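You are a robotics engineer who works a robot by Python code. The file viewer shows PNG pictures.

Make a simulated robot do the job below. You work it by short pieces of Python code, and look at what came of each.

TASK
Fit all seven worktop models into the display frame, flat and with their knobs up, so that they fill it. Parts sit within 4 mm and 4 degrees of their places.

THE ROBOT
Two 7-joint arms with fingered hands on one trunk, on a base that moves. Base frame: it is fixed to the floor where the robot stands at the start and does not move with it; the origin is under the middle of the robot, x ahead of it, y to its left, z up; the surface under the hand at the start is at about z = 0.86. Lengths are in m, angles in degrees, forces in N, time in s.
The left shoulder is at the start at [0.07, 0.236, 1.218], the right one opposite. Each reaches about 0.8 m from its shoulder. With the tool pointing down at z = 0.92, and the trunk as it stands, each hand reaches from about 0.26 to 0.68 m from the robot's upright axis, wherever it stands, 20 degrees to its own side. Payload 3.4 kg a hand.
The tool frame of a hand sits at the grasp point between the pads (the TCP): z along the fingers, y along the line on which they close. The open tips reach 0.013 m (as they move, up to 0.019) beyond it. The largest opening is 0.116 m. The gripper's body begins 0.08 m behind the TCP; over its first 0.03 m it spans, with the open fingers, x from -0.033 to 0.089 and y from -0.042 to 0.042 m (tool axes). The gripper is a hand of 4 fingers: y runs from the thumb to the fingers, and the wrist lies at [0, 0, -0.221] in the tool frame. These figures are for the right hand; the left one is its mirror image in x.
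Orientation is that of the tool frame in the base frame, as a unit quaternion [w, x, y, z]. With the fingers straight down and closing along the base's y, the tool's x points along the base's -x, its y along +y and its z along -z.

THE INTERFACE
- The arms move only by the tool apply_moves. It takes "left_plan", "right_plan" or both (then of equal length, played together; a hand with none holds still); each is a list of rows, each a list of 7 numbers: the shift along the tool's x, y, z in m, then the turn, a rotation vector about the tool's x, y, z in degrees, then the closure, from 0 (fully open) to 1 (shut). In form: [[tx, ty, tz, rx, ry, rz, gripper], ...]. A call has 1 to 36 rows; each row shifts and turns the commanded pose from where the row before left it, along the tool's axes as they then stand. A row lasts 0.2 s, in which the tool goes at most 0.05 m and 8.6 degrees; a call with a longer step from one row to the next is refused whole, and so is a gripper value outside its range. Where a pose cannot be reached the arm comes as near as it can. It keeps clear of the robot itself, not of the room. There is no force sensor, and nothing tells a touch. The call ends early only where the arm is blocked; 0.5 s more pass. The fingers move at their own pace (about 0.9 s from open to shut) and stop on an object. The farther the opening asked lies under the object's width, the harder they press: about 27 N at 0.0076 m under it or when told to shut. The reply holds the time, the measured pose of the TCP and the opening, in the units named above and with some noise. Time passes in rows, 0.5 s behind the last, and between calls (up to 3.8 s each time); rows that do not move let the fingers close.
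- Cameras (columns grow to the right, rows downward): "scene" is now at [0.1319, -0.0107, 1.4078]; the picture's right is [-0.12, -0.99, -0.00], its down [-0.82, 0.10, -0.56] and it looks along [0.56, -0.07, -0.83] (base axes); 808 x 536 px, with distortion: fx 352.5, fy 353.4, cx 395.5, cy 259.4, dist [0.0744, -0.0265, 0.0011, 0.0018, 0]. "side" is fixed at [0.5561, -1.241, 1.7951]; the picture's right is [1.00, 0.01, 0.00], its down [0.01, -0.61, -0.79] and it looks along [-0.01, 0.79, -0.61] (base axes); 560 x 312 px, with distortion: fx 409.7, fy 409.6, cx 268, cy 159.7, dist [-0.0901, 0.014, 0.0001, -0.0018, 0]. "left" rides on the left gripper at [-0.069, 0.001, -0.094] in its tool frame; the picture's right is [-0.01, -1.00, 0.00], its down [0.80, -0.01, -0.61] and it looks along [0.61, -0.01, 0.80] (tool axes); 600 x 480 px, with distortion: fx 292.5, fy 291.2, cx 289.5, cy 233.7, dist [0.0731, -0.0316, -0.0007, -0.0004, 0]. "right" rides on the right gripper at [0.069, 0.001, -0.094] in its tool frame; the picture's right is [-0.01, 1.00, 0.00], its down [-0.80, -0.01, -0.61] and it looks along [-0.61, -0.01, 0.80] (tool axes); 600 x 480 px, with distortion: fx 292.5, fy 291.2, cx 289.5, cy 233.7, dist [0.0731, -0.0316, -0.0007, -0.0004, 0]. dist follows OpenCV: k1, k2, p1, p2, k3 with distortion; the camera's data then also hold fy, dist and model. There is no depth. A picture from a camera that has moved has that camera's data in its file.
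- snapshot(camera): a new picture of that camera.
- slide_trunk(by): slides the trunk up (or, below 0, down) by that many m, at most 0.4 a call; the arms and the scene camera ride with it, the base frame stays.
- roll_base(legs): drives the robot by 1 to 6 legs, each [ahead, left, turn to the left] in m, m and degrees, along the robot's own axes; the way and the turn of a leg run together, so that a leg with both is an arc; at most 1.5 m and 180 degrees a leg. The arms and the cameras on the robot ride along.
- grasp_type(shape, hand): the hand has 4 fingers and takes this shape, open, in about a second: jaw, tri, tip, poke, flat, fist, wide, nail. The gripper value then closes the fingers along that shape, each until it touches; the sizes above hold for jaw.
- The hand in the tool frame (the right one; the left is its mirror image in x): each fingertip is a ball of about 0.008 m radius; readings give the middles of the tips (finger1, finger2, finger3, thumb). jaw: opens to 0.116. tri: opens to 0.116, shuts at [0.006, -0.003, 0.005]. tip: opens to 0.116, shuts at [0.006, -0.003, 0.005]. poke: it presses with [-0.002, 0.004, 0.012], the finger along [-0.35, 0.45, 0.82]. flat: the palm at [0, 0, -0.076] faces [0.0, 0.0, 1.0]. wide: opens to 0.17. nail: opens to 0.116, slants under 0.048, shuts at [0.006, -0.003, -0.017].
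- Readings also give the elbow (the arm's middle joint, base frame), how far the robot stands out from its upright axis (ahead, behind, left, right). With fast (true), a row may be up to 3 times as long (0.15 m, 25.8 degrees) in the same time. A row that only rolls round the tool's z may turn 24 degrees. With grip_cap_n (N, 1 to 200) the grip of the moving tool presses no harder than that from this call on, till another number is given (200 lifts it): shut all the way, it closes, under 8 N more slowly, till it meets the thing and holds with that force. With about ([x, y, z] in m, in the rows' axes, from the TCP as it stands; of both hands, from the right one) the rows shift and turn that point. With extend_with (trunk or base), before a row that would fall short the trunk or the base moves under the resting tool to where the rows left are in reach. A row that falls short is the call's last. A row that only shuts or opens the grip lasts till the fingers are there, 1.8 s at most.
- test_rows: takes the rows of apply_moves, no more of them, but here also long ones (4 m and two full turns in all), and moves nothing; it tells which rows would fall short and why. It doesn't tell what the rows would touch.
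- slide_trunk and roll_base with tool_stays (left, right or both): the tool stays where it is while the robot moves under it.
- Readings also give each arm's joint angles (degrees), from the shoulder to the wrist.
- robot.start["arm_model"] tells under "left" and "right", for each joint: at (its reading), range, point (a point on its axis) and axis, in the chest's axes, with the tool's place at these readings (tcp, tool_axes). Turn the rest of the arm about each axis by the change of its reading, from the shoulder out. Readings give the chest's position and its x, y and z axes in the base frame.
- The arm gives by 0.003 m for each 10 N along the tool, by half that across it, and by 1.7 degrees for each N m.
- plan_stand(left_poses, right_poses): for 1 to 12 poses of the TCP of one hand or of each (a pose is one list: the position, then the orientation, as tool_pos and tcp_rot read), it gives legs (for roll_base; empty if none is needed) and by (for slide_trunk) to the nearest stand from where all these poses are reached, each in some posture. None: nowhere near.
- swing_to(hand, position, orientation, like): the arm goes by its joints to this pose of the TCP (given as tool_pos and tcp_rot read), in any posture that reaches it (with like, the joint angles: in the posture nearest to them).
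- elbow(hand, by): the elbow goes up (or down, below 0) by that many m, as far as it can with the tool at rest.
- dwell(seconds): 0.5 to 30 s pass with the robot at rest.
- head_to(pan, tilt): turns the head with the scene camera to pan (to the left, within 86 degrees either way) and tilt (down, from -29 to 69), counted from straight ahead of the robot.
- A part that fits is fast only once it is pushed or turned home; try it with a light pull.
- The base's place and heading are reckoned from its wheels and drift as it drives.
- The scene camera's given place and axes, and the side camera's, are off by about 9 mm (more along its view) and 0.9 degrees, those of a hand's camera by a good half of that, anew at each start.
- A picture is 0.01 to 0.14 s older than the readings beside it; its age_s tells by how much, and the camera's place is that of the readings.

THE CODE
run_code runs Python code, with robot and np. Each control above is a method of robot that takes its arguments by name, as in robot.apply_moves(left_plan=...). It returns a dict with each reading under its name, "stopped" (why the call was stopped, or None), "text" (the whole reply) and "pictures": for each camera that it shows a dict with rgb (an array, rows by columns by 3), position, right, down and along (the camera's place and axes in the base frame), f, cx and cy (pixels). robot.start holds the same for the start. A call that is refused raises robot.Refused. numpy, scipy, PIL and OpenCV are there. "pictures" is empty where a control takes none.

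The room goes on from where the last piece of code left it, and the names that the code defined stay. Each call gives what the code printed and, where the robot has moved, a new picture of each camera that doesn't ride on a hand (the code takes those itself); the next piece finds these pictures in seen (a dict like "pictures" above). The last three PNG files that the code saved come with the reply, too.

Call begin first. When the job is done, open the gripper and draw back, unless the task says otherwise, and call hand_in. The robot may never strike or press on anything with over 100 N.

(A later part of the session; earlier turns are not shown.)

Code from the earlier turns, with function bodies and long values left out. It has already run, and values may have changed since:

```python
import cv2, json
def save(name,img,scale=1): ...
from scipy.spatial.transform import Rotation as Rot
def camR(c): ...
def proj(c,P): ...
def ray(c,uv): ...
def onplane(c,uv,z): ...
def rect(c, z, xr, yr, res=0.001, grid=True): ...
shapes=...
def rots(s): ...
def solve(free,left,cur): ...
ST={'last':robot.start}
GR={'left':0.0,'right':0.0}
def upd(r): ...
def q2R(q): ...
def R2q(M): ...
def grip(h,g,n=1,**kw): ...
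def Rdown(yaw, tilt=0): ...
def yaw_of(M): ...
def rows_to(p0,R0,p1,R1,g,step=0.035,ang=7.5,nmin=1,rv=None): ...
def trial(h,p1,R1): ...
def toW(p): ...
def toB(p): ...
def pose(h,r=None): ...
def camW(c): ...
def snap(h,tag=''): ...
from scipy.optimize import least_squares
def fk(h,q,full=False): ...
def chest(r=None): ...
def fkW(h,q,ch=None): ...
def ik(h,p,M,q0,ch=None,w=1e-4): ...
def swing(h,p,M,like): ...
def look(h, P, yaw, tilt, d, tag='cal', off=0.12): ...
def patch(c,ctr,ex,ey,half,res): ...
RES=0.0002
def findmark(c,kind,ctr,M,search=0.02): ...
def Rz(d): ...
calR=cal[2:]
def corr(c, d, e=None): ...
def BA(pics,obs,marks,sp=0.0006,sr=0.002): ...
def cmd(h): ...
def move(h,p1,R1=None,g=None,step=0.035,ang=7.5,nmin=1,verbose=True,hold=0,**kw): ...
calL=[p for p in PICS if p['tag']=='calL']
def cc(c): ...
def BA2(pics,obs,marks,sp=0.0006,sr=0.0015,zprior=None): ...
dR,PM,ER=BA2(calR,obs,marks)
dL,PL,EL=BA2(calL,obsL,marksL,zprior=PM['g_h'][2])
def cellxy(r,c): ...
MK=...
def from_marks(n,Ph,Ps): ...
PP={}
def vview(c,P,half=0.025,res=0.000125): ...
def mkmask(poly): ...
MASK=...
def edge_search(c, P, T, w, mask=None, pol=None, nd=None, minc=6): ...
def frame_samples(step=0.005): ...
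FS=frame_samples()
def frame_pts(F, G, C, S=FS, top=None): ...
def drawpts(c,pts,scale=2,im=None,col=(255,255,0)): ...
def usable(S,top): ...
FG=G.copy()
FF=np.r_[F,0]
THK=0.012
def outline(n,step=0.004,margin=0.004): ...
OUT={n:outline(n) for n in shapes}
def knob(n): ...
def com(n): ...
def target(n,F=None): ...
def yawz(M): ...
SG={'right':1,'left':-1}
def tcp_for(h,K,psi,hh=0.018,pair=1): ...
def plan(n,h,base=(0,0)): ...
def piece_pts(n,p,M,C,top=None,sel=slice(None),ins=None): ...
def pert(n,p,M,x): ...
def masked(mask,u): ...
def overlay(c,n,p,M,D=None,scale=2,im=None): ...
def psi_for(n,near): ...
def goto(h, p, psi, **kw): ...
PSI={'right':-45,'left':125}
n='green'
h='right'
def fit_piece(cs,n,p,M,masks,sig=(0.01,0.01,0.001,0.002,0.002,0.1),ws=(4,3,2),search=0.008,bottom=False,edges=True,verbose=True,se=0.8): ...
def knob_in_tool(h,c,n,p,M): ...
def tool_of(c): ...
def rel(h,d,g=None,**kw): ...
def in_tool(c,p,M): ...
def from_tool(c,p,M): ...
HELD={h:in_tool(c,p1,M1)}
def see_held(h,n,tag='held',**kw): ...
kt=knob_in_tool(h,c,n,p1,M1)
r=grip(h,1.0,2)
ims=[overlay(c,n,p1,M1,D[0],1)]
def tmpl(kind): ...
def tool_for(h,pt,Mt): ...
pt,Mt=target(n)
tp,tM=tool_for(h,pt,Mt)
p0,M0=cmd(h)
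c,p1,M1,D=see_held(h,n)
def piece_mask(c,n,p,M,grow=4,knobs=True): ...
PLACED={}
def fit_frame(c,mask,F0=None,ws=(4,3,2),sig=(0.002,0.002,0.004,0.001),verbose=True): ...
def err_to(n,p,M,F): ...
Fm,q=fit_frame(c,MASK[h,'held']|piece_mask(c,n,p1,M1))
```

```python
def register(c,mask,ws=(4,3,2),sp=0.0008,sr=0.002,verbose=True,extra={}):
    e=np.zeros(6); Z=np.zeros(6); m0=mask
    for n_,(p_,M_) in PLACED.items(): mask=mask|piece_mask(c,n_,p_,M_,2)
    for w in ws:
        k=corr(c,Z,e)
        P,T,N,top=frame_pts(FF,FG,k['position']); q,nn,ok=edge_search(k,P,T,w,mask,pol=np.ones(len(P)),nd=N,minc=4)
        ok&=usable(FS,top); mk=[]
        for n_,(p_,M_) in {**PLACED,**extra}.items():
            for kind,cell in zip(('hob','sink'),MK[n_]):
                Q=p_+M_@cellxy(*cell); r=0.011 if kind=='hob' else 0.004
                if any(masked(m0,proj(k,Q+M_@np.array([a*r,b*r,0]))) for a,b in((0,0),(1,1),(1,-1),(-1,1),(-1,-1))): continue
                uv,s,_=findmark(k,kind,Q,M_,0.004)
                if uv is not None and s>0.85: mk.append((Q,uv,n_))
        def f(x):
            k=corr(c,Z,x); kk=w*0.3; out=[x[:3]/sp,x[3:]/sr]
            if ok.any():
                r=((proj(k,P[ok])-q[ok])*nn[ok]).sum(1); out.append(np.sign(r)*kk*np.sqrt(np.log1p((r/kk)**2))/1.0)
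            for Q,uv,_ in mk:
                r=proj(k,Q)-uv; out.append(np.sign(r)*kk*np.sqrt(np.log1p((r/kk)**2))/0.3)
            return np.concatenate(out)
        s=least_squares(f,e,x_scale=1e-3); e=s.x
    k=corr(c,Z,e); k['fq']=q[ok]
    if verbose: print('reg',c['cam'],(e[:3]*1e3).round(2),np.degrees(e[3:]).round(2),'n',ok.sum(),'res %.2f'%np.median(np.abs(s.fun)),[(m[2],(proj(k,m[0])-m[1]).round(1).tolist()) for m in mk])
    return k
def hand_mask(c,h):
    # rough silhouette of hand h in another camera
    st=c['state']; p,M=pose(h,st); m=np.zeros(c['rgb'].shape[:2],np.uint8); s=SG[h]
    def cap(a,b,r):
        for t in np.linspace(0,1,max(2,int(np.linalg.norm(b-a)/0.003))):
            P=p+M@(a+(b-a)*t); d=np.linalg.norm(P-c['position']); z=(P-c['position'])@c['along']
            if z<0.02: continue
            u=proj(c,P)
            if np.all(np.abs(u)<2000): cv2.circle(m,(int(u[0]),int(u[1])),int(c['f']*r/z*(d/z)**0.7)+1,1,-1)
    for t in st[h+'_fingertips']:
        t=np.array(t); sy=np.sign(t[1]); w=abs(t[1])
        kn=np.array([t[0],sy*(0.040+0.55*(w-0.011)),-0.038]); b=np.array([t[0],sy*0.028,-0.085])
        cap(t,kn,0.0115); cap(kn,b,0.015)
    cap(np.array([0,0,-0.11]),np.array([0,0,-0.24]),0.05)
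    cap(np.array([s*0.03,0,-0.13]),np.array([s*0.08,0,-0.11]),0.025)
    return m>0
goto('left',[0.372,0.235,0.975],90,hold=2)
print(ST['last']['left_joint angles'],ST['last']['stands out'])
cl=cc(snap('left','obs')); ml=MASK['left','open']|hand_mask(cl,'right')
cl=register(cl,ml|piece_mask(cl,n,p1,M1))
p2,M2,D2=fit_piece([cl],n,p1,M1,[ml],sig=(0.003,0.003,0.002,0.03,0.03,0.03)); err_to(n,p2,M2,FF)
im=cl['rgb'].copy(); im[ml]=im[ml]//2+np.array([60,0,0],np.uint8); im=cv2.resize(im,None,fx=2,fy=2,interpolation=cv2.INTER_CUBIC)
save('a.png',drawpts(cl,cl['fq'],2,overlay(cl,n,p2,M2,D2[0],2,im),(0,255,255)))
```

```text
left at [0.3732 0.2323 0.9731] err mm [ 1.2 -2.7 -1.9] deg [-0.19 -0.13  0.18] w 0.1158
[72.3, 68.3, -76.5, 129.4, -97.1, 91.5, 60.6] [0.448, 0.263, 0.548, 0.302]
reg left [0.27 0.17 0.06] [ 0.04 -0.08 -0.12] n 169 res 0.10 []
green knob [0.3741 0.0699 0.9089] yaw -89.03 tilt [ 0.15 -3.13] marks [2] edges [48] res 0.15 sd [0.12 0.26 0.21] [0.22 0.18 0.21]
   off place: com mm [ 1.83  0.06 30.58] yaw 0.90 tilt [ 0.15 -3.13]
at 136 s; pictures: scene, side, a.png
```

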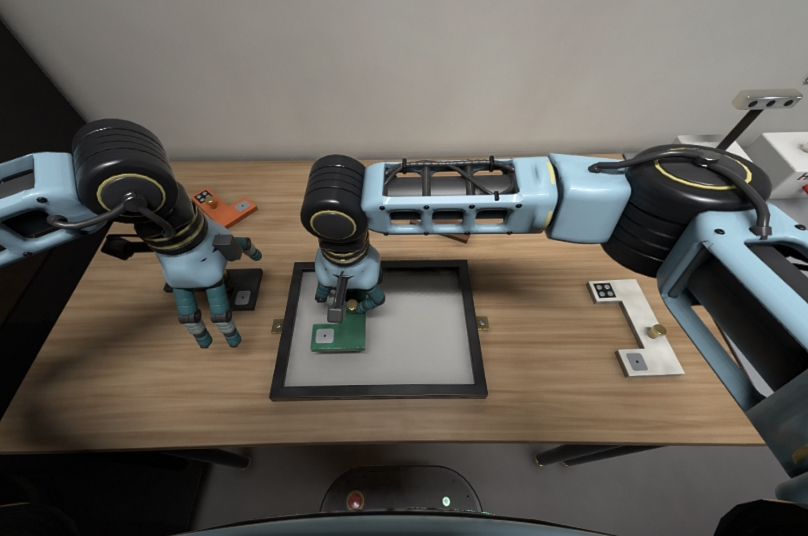

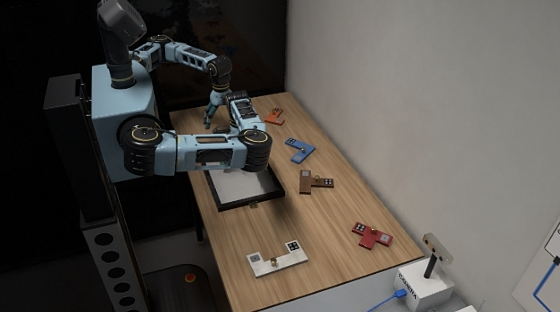

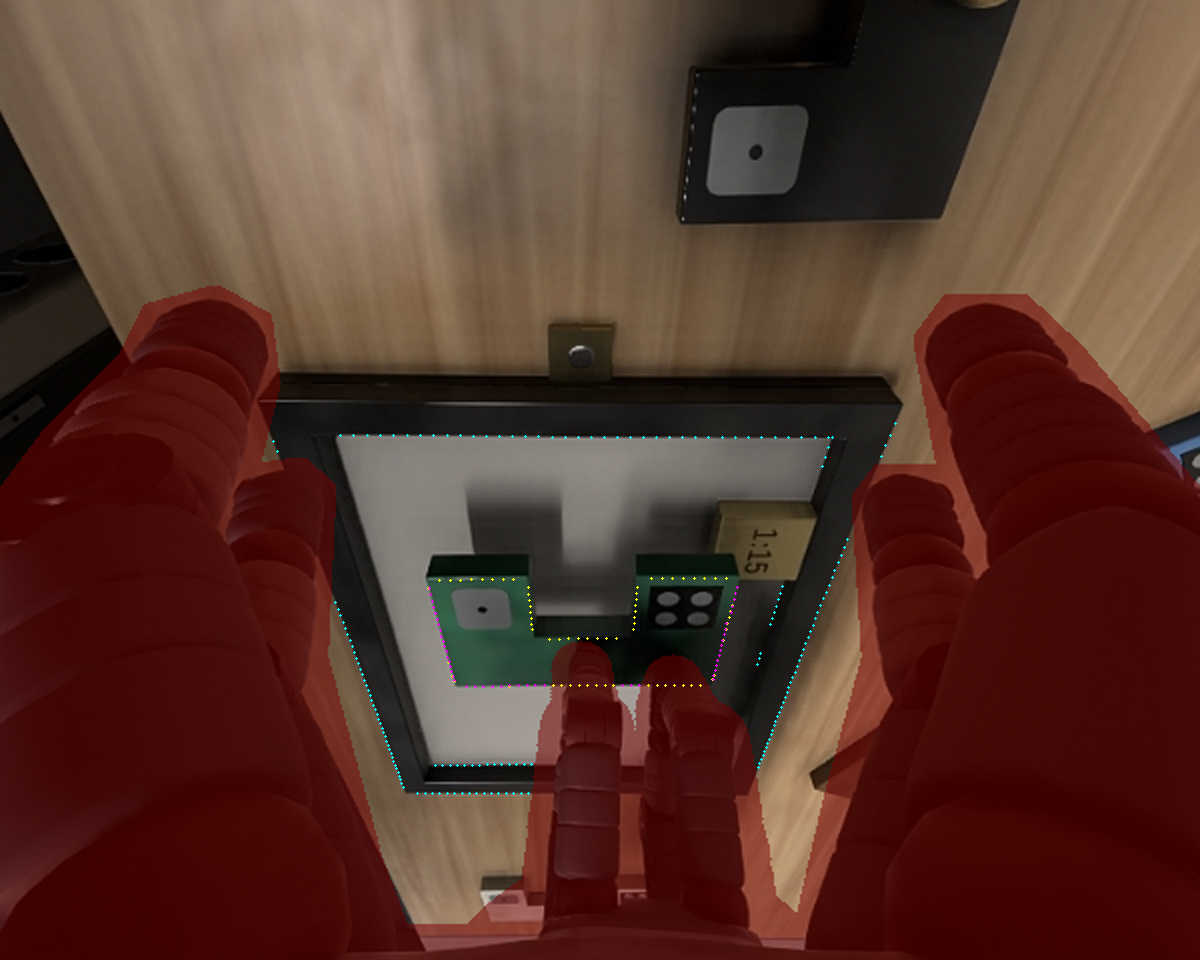

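```python
def fit_piece(cs,n,p,M,masks,sig=(0.01,0.01,0.001,0.002,0.002,0.1),ws=(4,3,2),search=0.008,bottom=False,edges=True,verbose=True,se=0.8,free=0):
    # free: per-view camera shift allowed (m), for joint fits
    nv=len(cs); x=np.zeros(6+(3*nv if free else 0)); sig=np.r_[sig,[free]*(len(x)-6)]
    def cams(x): return [dict(c,position=c['position']+x[6+3*i:9+3*i]) for i,c in enumerate(cs)] if free else cs
    for it,w in enumerate((None,)+tuple(ws)):
        p1,M1=pert(n,p,M,x); D=[]
        for c,mask in zip(cams(x),masks):
            mk=[]
            for kind,cell in zip(('hob','sink'),MK[n]):
                Q=p1+M1@cellxy(*cell); r=0.011 if kind=='hob' else 0.003
                if any(masked(mask,proj(c,Q+M1@np.array([a*r,b*r,0]))) for a,b in((0,0),(1,1),(1,-1),(-1,1),(-1,-1))): continue
                uv,s,_=findmark(c,kind,Q,M1,search if it==0 else 0.003)
                if uv is not None and s>0.8: mk.append((cellxy(*cell),uv))
            if w is None or not edges: D.append((mk,None)); continue
            P,T,N,top=piece_pts(n,p1,M1,c['position']); q,nn,ok=edge_search(c,P,T,w,mask,nd=N,minc=4)
            if not bottom: ok&=top
            D.append((mk,(q[ok],nn[ok],top[ok],np.where(ok)[0])))
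        def rob(r,k): return np.sign(r)*k*np.sqrt(np.log1p((r/k)**2))
        def f(x):
            p1,M1=pert(n,p,M,x); out=[]
            for c,(mk,e) in zip(cams(x),D):
                for Q,uv in mk: out.append((proj(c,p1+M1@Q)-uv)/0.15)
                if e is not None and len(e[0]): out.append(rob(((proj(c,piece_pts(n,p1,M1,None,e[2],e[3])[0])-e[0])*e[1]).sum(1),w*0.3)/se)
            return np.concatenate(out+[x/sig])
        s=least_squares(f,x,x_scale=1e-3); x=s.x
    p1,M1=pert(n,p,M,x); sd=np.sqrt(np.diag(np.linalg.inv(s.jac.T@s.jac)))
    if verbose: print(n,'knob',(p1+M1@knob(n)).round(4),'yaw %.2f'%yawz(M1),'tilt',np.degrees(M1[:2,2]).round(2),'marks',[len(d[0]) for d in D],'edges',[0 if d[1] is None else len(d[1][0]) for d in D],'res %.2f'%np.median(np.abs(s.fun)),'sd',(sd[:3]*1e3).round(2),np.degrees(sd[3:6]).round(2),(x[6:]*1e3).round(1) if free else '')
    return p1,M1,D
cr=register(c,MASK[h,'held']|piece_mask(c,n,p1,M1))
SGJ=(0.003,0.003,0.003,0.06,0.06,0.06)
for INS in(0.0007,0.001,0.0013):
    print(INS)
    fit_piece([cr],n,p1,M1,[MASK[h,'held']],sig=SGJ); fit_piece([cl],n,p2,M2,[ml],sig=SGJ); fit_piece([cl],n,p2,M2,[ml],sig=SGJ,bottom=True)
    p3,M3,D3=fit_piece([cr,cl],n,p1,M1,[MASK[h,'held'],ml],sig=SGJ,free=0.0005); err_to(n,p3,M3,FF)
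INS=0.001
save('a.png',overlay(cl,n,p2,M2,D2[0],8)[2100:2850,1600:3100])
```

```text
reg right [-0.13  0.08 -0.2 ] [-0.03  0.02  0.01] n 40 res 0.13 []
0.0007
green knob [0.3755 0.0699 0.9089] yaw -88.93 tilt [ 0.75 -0.65] marks [1] edges [34] res 0.12 sd [0.12 0.13 0.26] [0.45 0.23 0.16] 
green knob [0.3742 0.0695 0.9084] yaw -89.02 tilt [ 0.15 -3.31] marks [2] edges [48] res 0.25 sd [0.13 0.32 0.24] [0.24 0.2  0.24] 
green knob [0.3742 0.0695 0.9086] yaw -89.02 tilt [ 0.1  -3.19] marks [2] edges [84] res 0.35 sd [0.13 0.31 0.23] [0.22 0.21 0.24] 
green knob [0.3749 0.0696 0.9087] yaw -88.90 tilt [ 0.11 -3.16] marks [1, 2] edges [32, 48] res 0.33 sd [0.36 0.38 0.39] [0.23 0.17 0.16] [-0.6 -0.1 -0.1  0.6  0.1  0.1]
   off place: com mm [ 2.49 -0.25 30.38] yaw 1.03 tilt [ 0.11 -3.16]
0.001
green knob [0.3755 0.0697 0.9093] yaw -88.83 tilt [ 0.98 -1.22] marks [1] edges [35] res 0.26 sd [0.12 0.14 0.29] [0.5  0.24 0.17] 
green knob [0.3741 0.0698 0.9088] yaw -89.04 tilt [ 0.16 -3.17] marks [2] edges [48] res 0.11 sd [0.12 0.31 0.23] [0.23 0.19 0.22] 
green knob [0.3741 0.0699 0.909 ] yaw -89.05 tilt [ 0.12 -3.04] marks [2] edges [84] res 0.23 sd [0.12 0.29 0.22] [0.22 0.19 0.22] 
green knob [0.3748 0.0696 0.9092] yaw -88.88 tilt [ 0.08 -3.  ] marks [1, 2] edges [31, 47] res 0.27 sd [0.36 0.38 0.39] [0.24 0.17 0.16] [-0.6  0.1 -0.2  0.6 -0.1  0.2]
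   off place: com mm [ 2.47 -0.17 30.8 ] yaw 1.05 tilt [ 0.08 -3.  ]
0.0013
green knob [0.3753 0.0693 0.9093] yaw -89.05 tilt [ 1.42 -2.38] marks [1] edges [32] res 0.24 sd [0.15 0.16 0.29] [0.54 0.24 0.19] 
green knob [0.3741 0.0702 0.9093] yaw -89.05 tilt [ 0.16 -3.04] marks [2] edges [48] res 0.07 sd [0.12 0.3  0.23] [0.23 0.19 0.22] 
green knob [0.3741 0.0704 0.9094] yaw -89.03 tilt [ 0.13 -2.93] marks [2] edges [88] res 0.15 sd [0.12 0.29 0.22] [0.22 0.19 0.21] 
green knob [0.3748 0.0697 0.9096] yaw -88.86 tilt [ 0.06 -2.92] marks [1, 2] edges [30, 47] res 0.21 sd [0.36 0.38 0.39] [0.23 0.17 0.16] [-0.6  0.4 -0.4  0.6 -0.4  0.4]
   off place: com mm [ 2.45 -0.07 31.26] yaw 1.07 tilt [ 0.06 -2.92]
at 136 s; pictures: a.png
```

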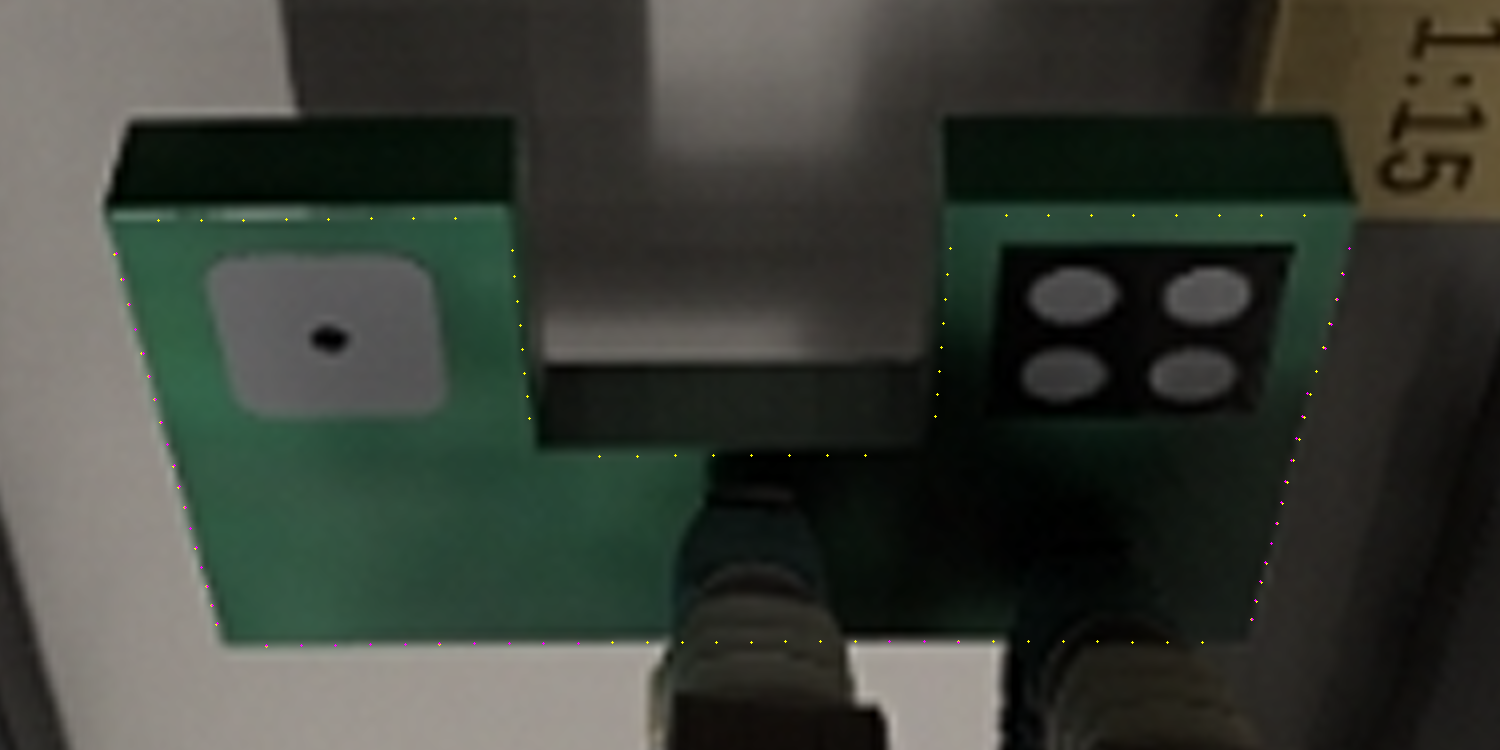

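```python
GEO=np.array([0.0011,0.0003,0.0008,0.012])  # inset, marks over top, bevel radius, thickness
def piece_pts(n,p,M,C,top=None,sel=slice(None),geo=None):
    ins,dz,rb,th=GEO if geo is None else geo
    P,N=OUT[n]; P=(P-N*ins)[sel]; N=N[sel]
    Pw=P@M.T+p-dz*M[:,2]; Nw=N@M.T; Z=M[:,2]
    a=((C-Pw)*Nw).sum(1); b=(C-Pw)@Z
    if top is None: top=a<=0
    L=np.hypot(a,b); nn=b/L; nz=-a/L   # unit normal to the view ray in the section
    Pt=Pw+Nw*(rb*(nn-1))[:,None]+np.outer(rb*(nz-1),Z)
    Pb=Pw-th*Z+Nw*(rb*(nn-1))[:,None]+np.outer(rb*(nz+1),Z)
    return np.where(top[:,None],Pt,Pb),np.cross(Nw,Z),Nw,top
g0=from_marks('green',PM['g_h'],PM['g_s'])
sets=[(corr(calR[k],dR,ER[k]),'green',g0) for k in range(2,12)]+[(corr(calR[k],dR,ER[k]),'white',PP['white']) for k in(0,1,3,4,5,11)]+[(corr(calL[k],dL,EL[k]),'black',PP['black']) for k in range(9)]
for nm in('green','white','black',None):
    DD=[]
    for c_,n_,(p_,M_) in sets:
        if nm and n_!=nm: continue
        P,T,N,top=piece_pts(n_,p_,M_,c_['position']); q,nn,ok=edge_search(c_,P,T,2.5,MASK[c_['cam'],'open'],nd=N,minc=5)
        DD.append((c_,n_,p_,M_,q[ok],nn[ok],top[ok],np.where(ok)[0]))
    def f(g): return np.concatenate([((proj(c_,piece_pts(n_,p_,M_,c_['position'],top,sel,g)[0])-q)*nn).sum(1) for c_,n_,p_,M_,q,nn,top,sel in DD if len(q)])
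    s=least_squares(f,GEO,loss='cauchy',f_scale=0.3,x_scale=1e-3); print(nm,(s.x*1e3).round(2),np.median(np.abs(s.fun)).round(2),len(s.fun))
```

```text
green [ 0.4   0.35  1.42 12.14] 0.11 982
white [ 0.72  0.21  0.72 12.51] 0.1 454
black [ 0.48  0.49  0.9  11.87] 0.13 813
None [ 0.46  0.19  1.41 12.48] 0.12 2249
at 136 s; pictures: none, as the robot has not moved
```

```python
GEO=np.array([0.00055,0.00025,0.0012,0.0123]); INS=0.0007
OTHER={'left':'right','right':'left'}
def observe(h,n,obs=True,pic=True,ws=(4,3,2),ostate='open',verbose=True):
    c=cc(snap(h,'held')); p,M=from_tool(c,*HELD[h]); mh=MASK[h,'held']; o=OTHER[h]
    if obs: mh=mh|hand_mask(c,o)
    mp=piece_mask(c,n,p,M,5); cs=[register(c,mh|mp,verbose=verbose)]; ms=[mh]
    if obs:
        k=cc(snap(o,'obs')); mo=MASK[o,ostate]|hand_mask(k,h); cs.append(register(k,mo|piece_mask(k,n,p,M,4),verbose=verbose)); ms.append(mo)
    p,M=from_tool(cs[0],*HELD[h])
    p,M,D=fit_piece(cs,n,p,M,ms,sig=SGJ if obs else (0.002,0.002,0.001,0.015,0.015,0.05),free=0.0004 if obs else 0,ws=ws,search=0.005,verbose=verbose)
    HELD[h]=in_tool(cs[0],p,M); a,b=HELD[h]
    if verbose: print('   in tool: knob',(a+b@knob(n)).round(4),'yaw %.2f'%yawz(b),'tilt',np.degrees(b[:2,2]).round(2))
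    err_to(n,p,M,FF)
    if pic: save('a.png',np.hstack([drawpts(k,k['fq'],1.5,overlay(k,n,p,M,d,1.5),(0,255,255)) for k,d in zip(cs,D)]))
    ST['cs']=cs
    return p,M
def correct(h,n,p,M,dz,off=(0,0),dyaw=0,level=True,**kw):
    # move the held piece from its measured pose (p,M) to its place, dz above it
    pt,Mt=target(n); C=pt+Mt@com(n); Mt=Rz(dyaw)@Mt
    dRm=Mt@M.T if level else Rz(yawz(Mt)-yawz(M))
    C0=p+M@com(n); C1=C+[off[0],off[1],dz]
    p0,M0=cmd(h); return move(h,C1+dRm@(p0-C0),dRm@M0,**kw)
p,M=observe(h,n,pic=False)
correct(h,n,p,M,0.016,step=0.008,hold=2)
p,M=observe(h,n)
```

```text
reg right [-0.11  0.18 -0.33] [-0.    0.02  0.01] n 38 res 0.10 []
reg left [0.27 0.18 0.06] [ 0.04 -0.08 -0.12] n 171 res 0.10 []
Traceback (most recent call last):
  File "code37", line 11, in observe
    p,M,D=fit_piece(cs,n,p,M,ms,sig=SGJ if obs else (0.002,0.002,0.001,0.015,0.015,0.05),free=0.0004 if obs else 0,ws=ws,search=0.005,verbose=verbose)
          ~~~~~~~~~^^^^^^^^^^^^^^^^^^^^^^^^^^^^^^^^^^^^^^^^^^^^^^^^^^^^^^^^^^^^^^^^^^^^^^^^^^^^^^^^^^^^^^^^^^^^^^^^^^^^^^^^^^^^^^^^^^^^^^^^^^^^^^^^^^^
  File "code35", line 26, in fit_piece
    s=least_squares(f,x,x_scale=1e-3); x=s.x
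  File "code35", line 24, in f
    if e is not None and len(e[0]): out.append(rob(((proj(c,piece_pts(n,p1,M1,None,e[2],e[3])[0])-e[0])*e[1]).sum(1),w*0.3)/se)
                                                            ~~~~~~~~~^^^^^^^^^^^^^^^^^^^^^^^^
  File "code36", line 7, in piece_pts
    a=((C-Pw)*Nw).sum(1); b=(C-Pw)@Z
        ~^~~
TypeError: unsupported operand type(s) for -: 'NoneType' and 'float'
at 136 s; pictures: none, as the robot has not moved
```

```python
def rob(r,k): return np.sign(r)*k*np.sqrt(np.log1p((r/k)**2))
def fit_piece(cs,n,p,M,masks,sig=(0.01,0.01,0.001,0.002,0.002,0.1),ws=(4,3,2),search=0.008,bottom=False,edges=True,verbose=True,se=0.8,free=0):
    nv=len(cs); x=np.zeros(6+(3*nv if free else 0)); sig=np.r_[sig,[free]*(len(x)-6)]
    def cams(x): return [dict(c,position=c['position']+x[6+3*i:9+3*i]) for i,c in enumerate(cs)] if free else cs
    for it,w in enumerate((None,)+tuple(ws)):
        p1,M1=pert(n,p,M,x); D=[]
        for c,mask in zip(cams(x),masks):
            mk=[]
            for kind,cell in zip(('hob','sink'),MK[n]):
                Q=p1+M1@cellxy(*cell); r=0.011 if kind=='hob' else 0.003
                if any(masked(mask,proj(c,Q+M1@np.array([a*r,b*r,0]))) for a,b in((0,0),(1,1),(1,-1),(-1,1),(-1,-1))): continue
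                uv,s,_=findmark(c,kind,Q,M1,search if it==0 else 0.003)
                if uv is not None and s>0.8: mk.append((cellxy(*cell),uv))
            if w is None or not edges: D.append((mk,None)); continue
            P,T,N,top=piece_pts(n,p1,M1,c['position']); q,nn,ok=edge_search(c,P,T,w,mask,nd=N,minc=4)
            if not bottom: ok&=top
            D.append((mk,(q[ok],nn[ok],top[ok],np.where(ok)[0])))
        def f(x):
            p1,M1=pert(n,p,M,x); out=[]
            for c,(mk,e) in zip(cams(x),D):
                for Q,uv in mk: out.append((proj(c,p1+M1@Q)-uv)/0.15)
                if e is not None and len(e[0]): out.append(rob(((proj(c,piece_pts(n,p1,M1,c['position'],e[2],e[3])[0])-e[0])*e[1]).sum(1),w*0.3)/se)
            return np.concatenate(out+[x/sig])
        s=least_squares(f,x,x_scale=1e-3); x=s.x
    p1,M1=pert(n,p,M,x); sd=np.sqrt(np.diag(np.linalg.inv(s.jac.T@s.jac)))
    if verbose: print(n,'knob',(p1+M1@knob(n)).round(4),'yaw %.2f'%yawz(M1),'tilt',np.degrees(M1[:2,2]).round(2),'marks',[len(d[0]) for d in D],'edges',[0 if d[1] is None else len(d[1][0]) for d in D],'res %.2f'%np.median(np.abs(s.fun)),'sd',(sd[:3]*1e3).round(2),np.degrees(sd[3:6]).round(2),(x[6:]*1e3).round(1) if free else '')
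    return p1,M1,D
p,M=observe(h,n,pic=False)
correct(h,n,p,M,0.016,step=0.008,hold=2)
p,M=observe(h,n)
```

```text
reg right [-0.58  0.    0.26] [-0.06  0.03 -0.01] n 45 res 0.19 []
reg left [0.28 0.17 0.06] [ 0.04 -0.08 -0.12] n 167 res 0.10 []
green knob [0.3746 0.0698 0.9091] yaw -88.85 tilt [ 0.08 -2.62] marks [1, 2] edges [36, 46] res 0.19 sd [0.29 0.32 0.32] [0.21 0.15 0.14] [-0.4 -0.   0.1  0.4  0.  -0.1]
   in tool: knob [ 0.0191 -0.0006  0.0138] yaw -95.64 tilt [-1.62 -0.2 ]
   off place: com mm [ 2.24 -0.03 30.61] yaw 1.08 tilt [ 0.08 -2.62]
right at [0.3904 0.0691 0.9093] err mm [2.1 0.2 0.5] deg [0.04 0.08 0.06] w 0.0105
reg right [ 0.22  0.08 -0.21] [-0.03  0.03 -0.05] n 50 res 0.22 []
reg left [0.34 0.07 0.05] [ 0.05 -0.08 -0.13] n 167 res 0.08 []
green knob [0.372  0.0702 0.895 ] yaw -89.74 tilt [0.11 0.07] marks [1, 2] edges [35, 46] res 0.13 sd [0.29 0.31 0.33] [0.24 0.17 0.13] [-0.  -0.   0.1  0.   0.  -0.1]
   in tool: knob [ 0.0187 -0.0006  0.0139] yaw -95.68 tilt [-1.8 -0.2]
   off place: com mm [-0.1   0.45 15.76] yaw 0.19 tilt [0.11 0.07]
at 137 s; pictures: scene, side, a.png
```

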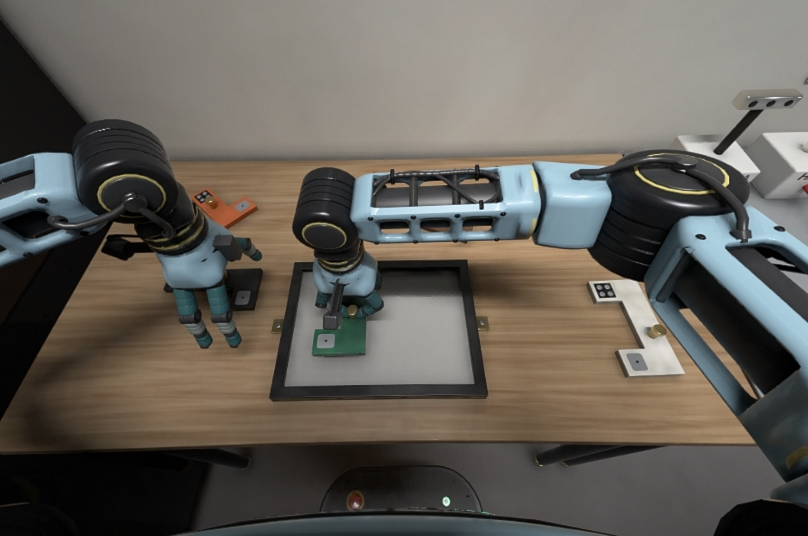

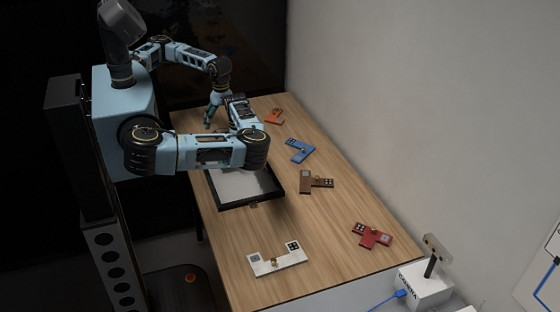

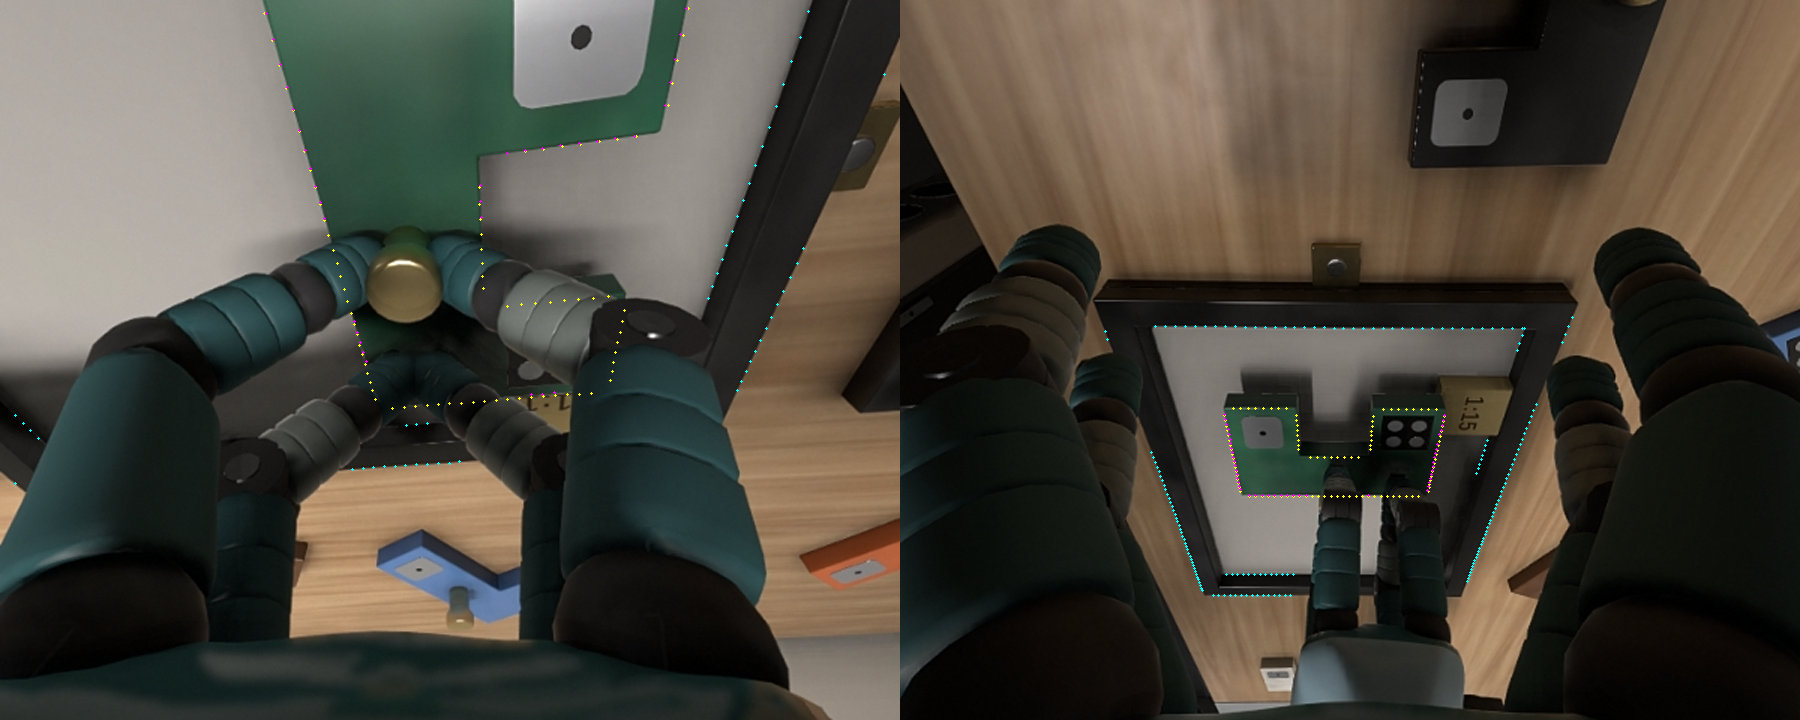

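```python
correct(h,n,p,M,0.004,off=(-0.0003,0),step=0.004,hold=2)
p,M=observe(h,n,verbose=False,pic=False)
correct(h,n,p,M,0.0,step=0.002,hold=2)
p,M=observe(h,n)
```

```text
right at [0.3889 0.0684 0.8979] err mm [1.  0.1 0.9] deg [-0.05  0.08 -0.1 ] w 0.0105
   off place: com mm [-1.1   0.42  3.78] yaw -0.37 tilt [0.22 0.29]
right at [0.3917 0.0681 0.8938] err mm [2.6 0.2 0.6] deg [ 0.13  0.3  -0.11] w 0.0105
reg right [1.18 0.03 0.78] [-0.04 -0.06 -0.05] n 54 res 0.18 []
reg left [ 0.3   0.05 -0.01] [ 0.04 -0.07 -0.14] n 164 res 0.07 []
green knob [0.373  0.0702 0.8799] yaw -89.66 tilt [ 0.11 -0.37] marks [1, 2] edges [35, 46] res 0.14 sd [0.29 0.32 0.34] [0.26 0.16 0.13] [-0.2 -0.1  0.3  0.2  0.1 -0.3]
   in tool: knob [ 0.0189 -0.0008  0.0137] yaw -95.81 tilt [-1.77 -0.23]
   off place: com mm [0.88 0.41 0.83] yaw 0.26 tilt [ 0.11 -0.37]
at 139 s; pictures: scene, side, a.png
```

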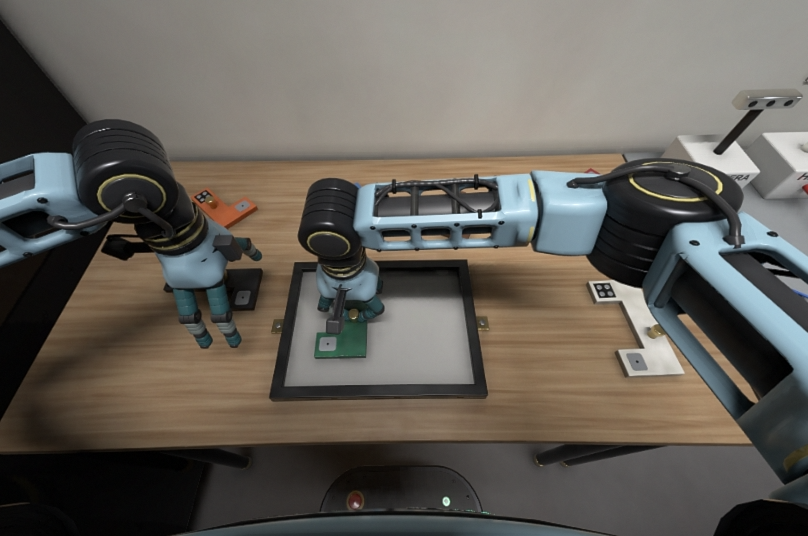

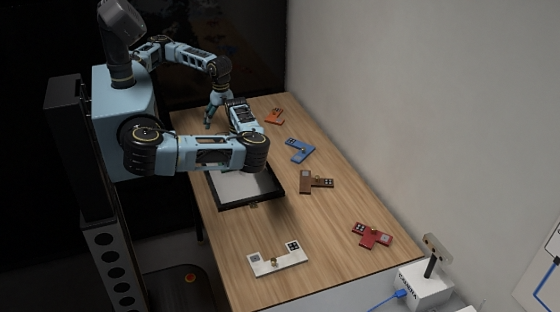

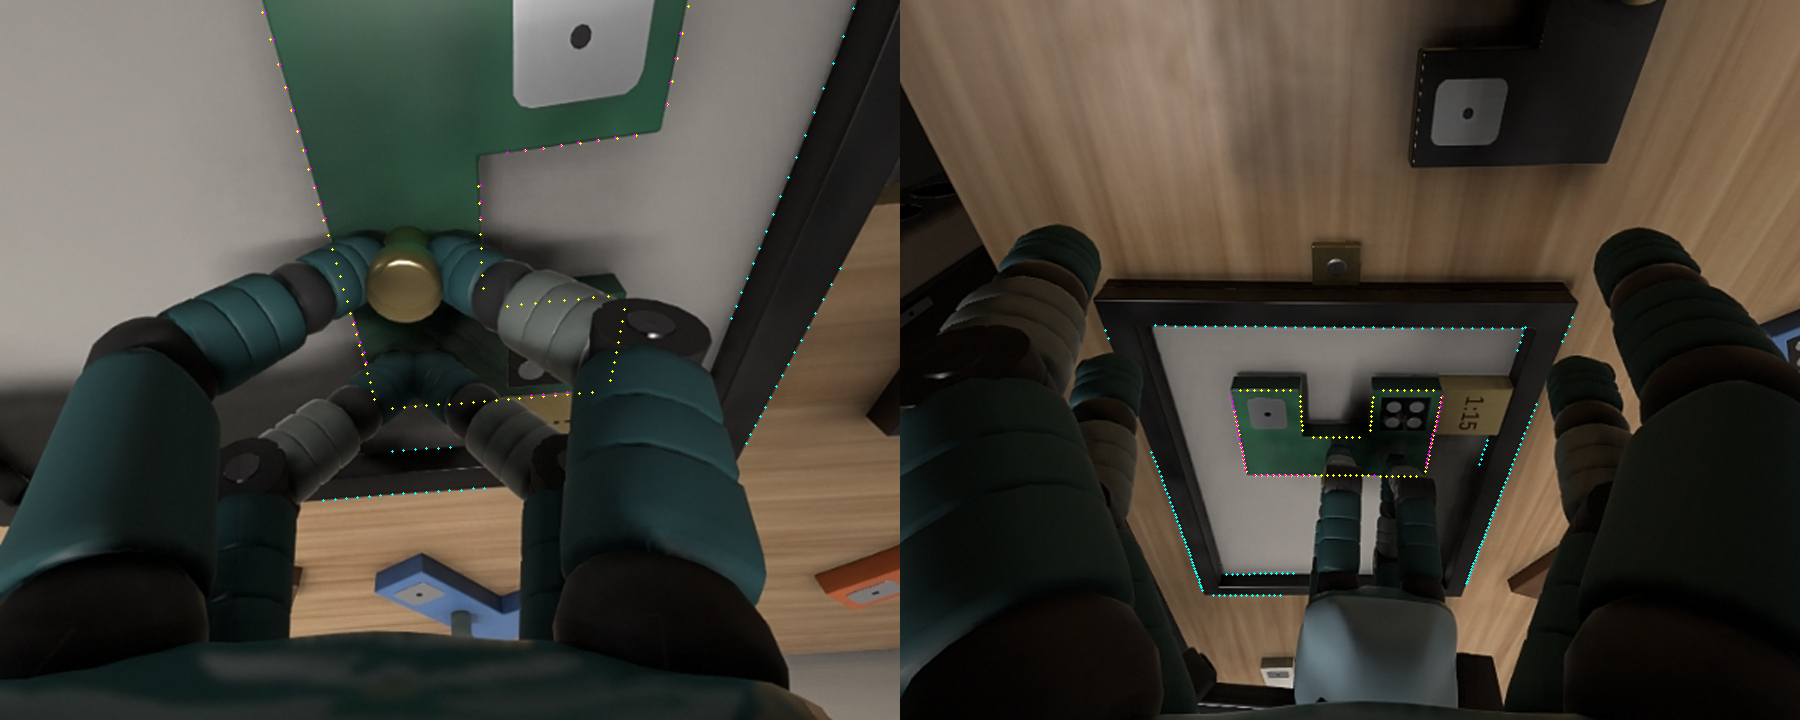

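```python
def trim(h,n,p,M,dz,gain=0.6,off=(0,0),dyaw=0,level=0.6,gz=1.0,**kw):
    pt,Mt=target(n); C=pt+Mt@com(n)+[off[0],off[1],dz]; C0=p+M@com(n)
    rv=Rot.from_matrix(Rz(dyaw)@Mt@M.T).as_rotvec()*[level,level,gain]; dRm=Rot.from_rotvec(rv).as_matrix()
    p0,M0=cmd(h); kw.setdefault('hold',1); kw.setdefault('verbose',False); kw.setdefault('step',0.004)
    return move(h,C0+(C-C0)*[gain,gain,gz]+dRm@(p0-C0),dRm@M0,**kw)
for i in range(4):
    trim(h,n,p,M,-0.0003,verbose=True)
    p,M=observe(h,n,verbose=False,pic=False)
    d,dy=(p+M@com(n))-(target(n)[0]+target(n)[1]@com(n)),yawz(M)-yawz(target(n)[1])
    if np.abs(d[:2]).max()<0.0003 and abs(dy)<0.25: break
print(HELD[h][0]+HELD[h][1]@knob(n))
```

```text
right at [0.3917 0.0687 0.8921] err mm [ 3.2  1.  -0.1] deg [ 0.22  0.28 -0.06] w 0.0105
   off place: com mm [ 0.19  0.36 -0.55] yaw 0.26 tilt [-0.19 -0.26]
right at [0.3913 0.0682 0.8925] err mm [2.9 0.7 0. ] deg [ 0.27  0.19 -0.27] w 0.0105
   off place: com mm [ 0.91 -0.07 -1.05] yaw -0.15 tilt [-0.03 -0.28]
right at [0.39   0.0708 0.8938] err mm [2.1 3.2 0.5] deg [ 0.44  0.18 -0.36] w 0.0105
   off place: com mm [-0.91  0.79  0.65] yaw -0.07 tilt [-0.12 -0.18]
right at [0.3889 0.0681 0.8934] err mm [0.5 1.  1.1] deg [-0.04  0.12 -0.41] w 0.0104
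   off place: com mm [-0.82 -0.29 -0.46] yaw -0.16 tilt [0.09 0.08]
[ 0.01879235 -0.00049712  0.01376932]
at 142 s; pictures: scene, side
```

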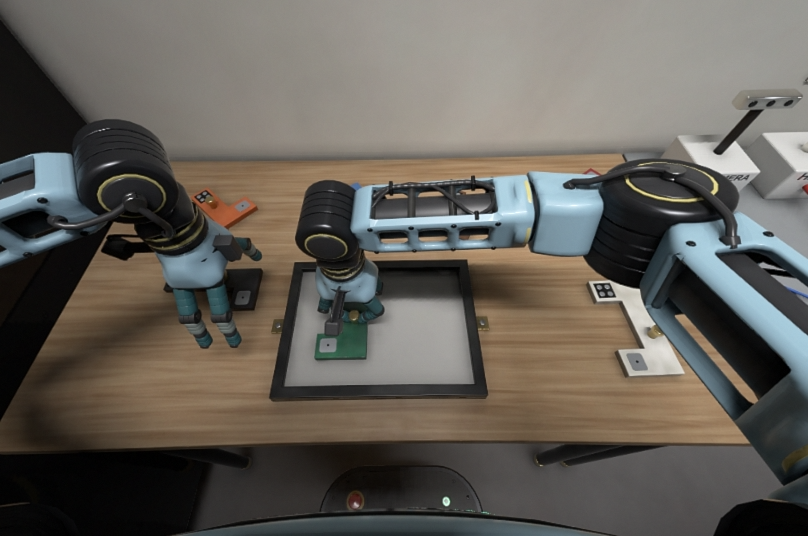

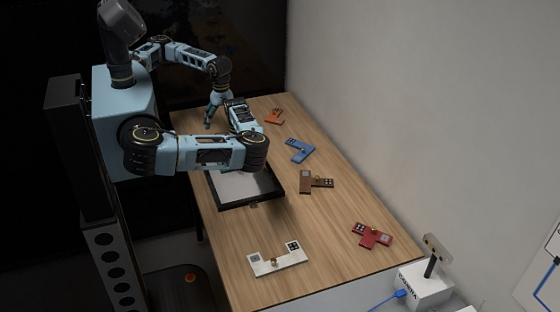

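```python
def quick(h,n,tag=''):
    import io,contextlib
    with contextlib.redirect_stdout(io.StringIO()): p,M=observe(h,n,verbose=False,pic=False,ws=(3,2))
    pt,Mt=target(n); d=(p+M@com(n))-(pt+Mt@com(n)); dy=(yawz(M)-yawz(Mt)+180)%360-180
    print(tag,'off',(d*1e3).round(2),'yaw %.2f'%dy,'tilt',np.degrees(M[:2,2]).round(2),'| read-cmd',((pose(h)[0]-cmd(h)[0])*1e3).round(1),'t',ST['last']['t'])
    return p,M,d,dy
def shift(h,d,**kw):
    kw.setdefault('verbose',False); return move(h,cmd(h)[0]+np.array(d,float),**kw)
shift(h,[-0.0003,0,0.003]); quick(h,n,'up')
for i in range(3): grip(h,1.0); quick(h,n,'zero')
for i in range(4): shift(h,[0,0,0.00005*(-1)**i]); quick(h,n,'tiny')
for i in range(4): shift(h,[0,0.0005*(-1)**i,0],nmin=5,hold=2); quick(h,n,'slow .5')
```

```text
up off [-1.26 -0.03  1.17] yaw -0.04 tilt [-0.22  0.39] | read-cmd [ 0.7  0.8 -0.2] t 142.4
zero off [-1.23 -0.15  1.34] yaw -0.13 tilt [-0.12  0.31] | read-cmd [ 0.8  0.7 -0. ] t 142.7
zero off [-1.19 -0.1   1.34] yaw -0.14 tilt [-0.14  0.34] | read-cmd [ 0.8  0.7 -0. ] t 143.0
zero off [-1.25 -0.09  1.34] yaw -0.13 tilt [-0.13  0.35] | read-cmd [ 0.8  0.7 -0. ] t 143.3
tiny off [-1.24 -0.06  1.35] yaw -0.13 tilt [-0.15  0.34] | read-cmd [ 0.8  0.7 -0.1] t 143.6
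tiny off [-1.21 -0.09  1.32] yaw -0.14 tilt [-0.11  0.33] | read-cmd [ 0.8  0.7 -0. ] t 143.9
tiny off [-1.23 -0.08  1.34] yaw -0.13 tilt [-0.12  0.33] | read-cmd [ 0.8  0.7 -0.1] t 144.2
tiny off [-1.2  -0.09  1.33] yaw -0.13 tilt [-0.14  0.34] | read-cmd [ 0.8  0.7 -0. ] t 144.5
slow .5 off [-0.93 -0.57  2.44] yaw -0.15 tilt [0.08 0.54] | read-cmd [ 2.6  1.3 -0.1] t 146.0
slow .5 off [-1.24  0.66  1.38] yaw -0.15 tilt [-0.08  0.26] | read-cmd [ 1.4  1.6 -0.4] t 147.5
slow .5 off [-1.29 -0.18  1.75] yaw -0.14 tilt [-0.05  0.42] | read-cmd [0.9 1.1 0.1] t 149.0
slow .5 off [-1.28 -0.17  1.75] yaw -0.14 tilt [-0.05  0.45] | read-cmd [0.9 1.6 0.1] t 150.5
at 151 s; pictures: scene, side
```

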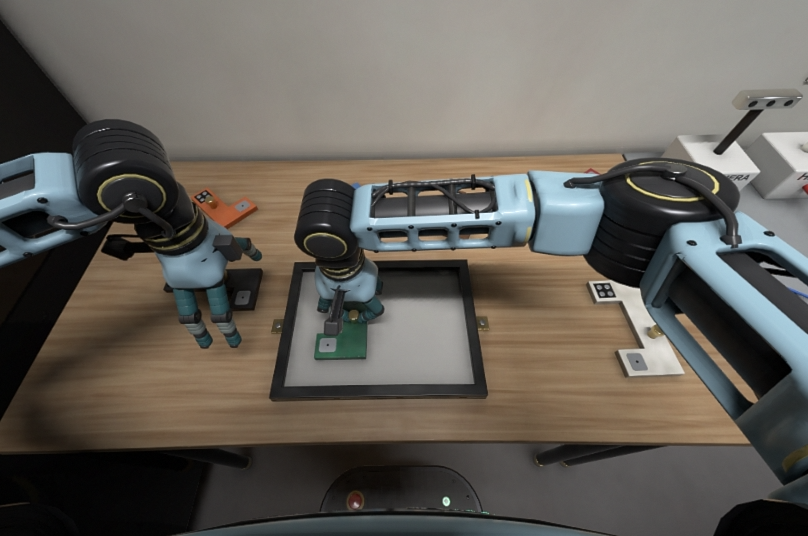

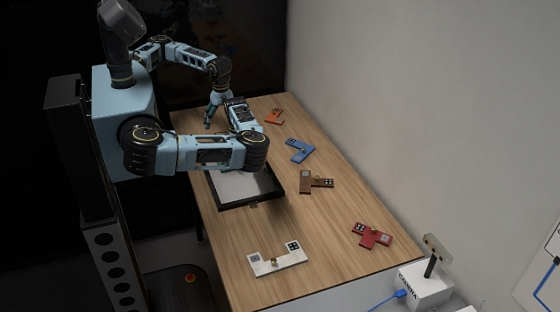

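```python
p,M,d,dy=quick(h,n)
for i in range(10):
    trim(h,n,p,M,-0.0015,gain=0.6,gz=0.7,level=0.4)
    p,M,d,dy=quick(h,n,str(i)); print('      ',(HELD[h][0]+HELD[h][1]@knob(n)).round(4))
    if np.abs(d[:2]).max()<0.0003 and abs(dy)<0.25 and d[2]<-0.0005: break
```

```text
off [-1.28 -0.17  1.76] yaw -0.14 tilt [-0.06  0.45] | read-cmd [0.9 1.6 0.1] t 150.5
0 off [ 0.08  0.01 -0.57] yaw 0.46 tilt [-0.26 -0.11] | read-cmd [2.5 0.9 0.7] t 151.1
       [ 0.0189 -0.0007  0.0136]
1 off [ 0.35  1.19 -0.89] yaw 0.05 tilt [ 0.06 -0.31] | read-cmd [ 1.   2.2 -0.2] t 151.8
       [ 0.0191 -0.0009  0.0135]
2 off [ 0.58 -0.1  -1.  ] yaw 0.26 tilt [-0.02 -0.24] | read-cmd [2.3 2.1 0.2] t 152.5
       [ 0.0193 -0.0009  0.0134]
3 off [ 0.27 -0.29 -1.02] yaw 0.14 tilt [ 0.01 -0.25] | read-cmd [2.2 1.9 0.5] t 153.0
       [ 0.0192 -0.0009  0.0134]
at 153 s; pictures: scene, side
```

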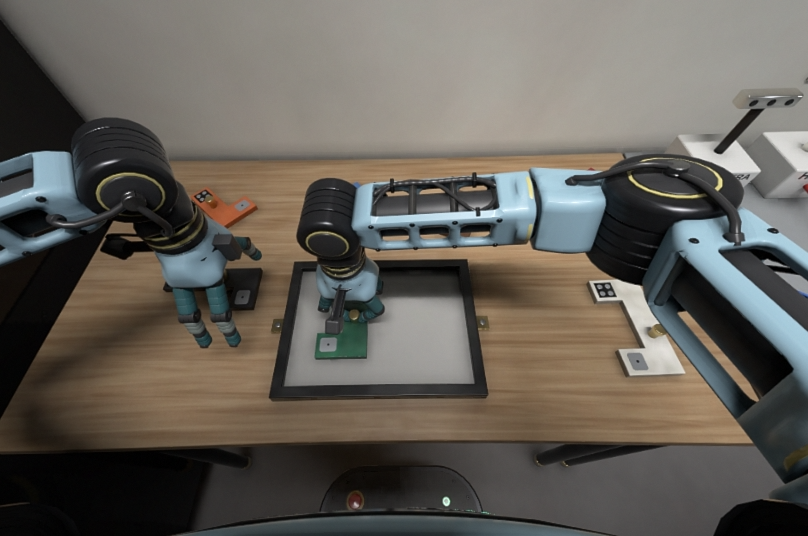

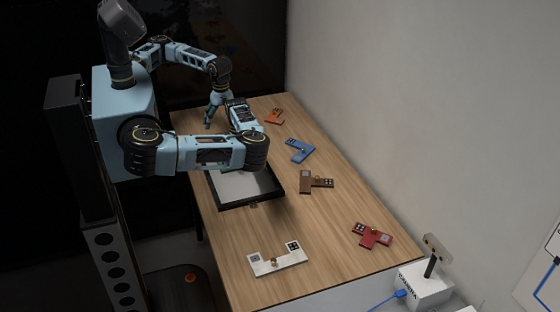

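```python
def survey(n,cams,p,M,states=None,verbose=True):
    cs=[];ms=[]
    for o in cams:
        k=cc(snap(o,'survey')); st='open' if GR[o]<0.1 else 'half'
        mo=MASK[o,st]|hand_mask(k,OTHER[o]); cs.append(register(k,mo|piece_mask(k,n,p,M,4),verbose=False)); ms.append(mo)
    p,M,D=fit_piece(cs,n,p,M,ms,sig=(0.003,0.003,0.001,0.01,0.01,0.05),free=0.0003 if len(cs)>1 else 0,search=0.005,verbose=verbose)
    err_to(n,p,M,FF); ST['cs']=cs; ST['D']=D
    return p,M
FG[4]=0.8662; 
r=grip(h,0.9); print(r[h+'_fingertips']); survey(n,['left'],p,M,verbose=False)
r=grip(h,0.84); print(r[h+'_fingertips']); survey(n,['left'],p,M,verbose=False)
r=grip(h,0.72); print(r[h+'_fingertips']); survey(n,['left'],p,M,verbose=False)
shift(h,[0,0,0.03],step=0.01); shift(h,[0,0,0.06],g=0,hold=3)
p,M=survey(n,['left','right'],p,M)
save('a.png',np.hstack([drawpts(k,k['fq'],1.5,overlay(k,n,p,M,d,1.5),(0,255,255)) for k,d in zip(ST['cs'],ST['D'])]))
```

```text
[[0.0183, 0.012, 0.0033], [-0.0193, 0.007, 0.0039], [-0.0183, -0.007, 0.004], [0.0184, -0.0138, 0.0035]]
   off place: com mm [-0.75 -0.69  0.28] yaw -0.10 tilt [ 0.15 -0.28]
[[0.0184, 0.0146, 0.002], [-0.0189, 0.0081, 0.0032], [-0.019, -0.0074, 0.0045], [0.0194, -0.0149, 0.003]]
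   off place: com mm [-0.77 -0.58  0.3 ] yaw -0.08 tilt [ 0.11 -0.34]
[[0.0188, 0.025, 0.0052], [-0.0193, 0.0262, 0.0042], [-0.0191, -0.0237, 0.0042], [0.0196, -0.0256, 0.0052]]
   off place: com mm [-0.77 -0.68  0.26] yaw -0.04 tilt [ 0.08 -0.28]
green knob [0.3713 0.0689 0.8784] yaw -89.86 tilt [-0.02 -0.29] marks [2, 1] edges [63, 54] res 0.16 sd [0.24 0.25 0.29] [0.2  0.16 0.11] [-0.  -0.2 -0.   0.1  0.2 -0. ]
   off place: com mm [-0.74 -0.87  0.24] yaw 0.07 tilt [-0.02 -0.29]
at 158 s; pictures: scene, side, a.png
```

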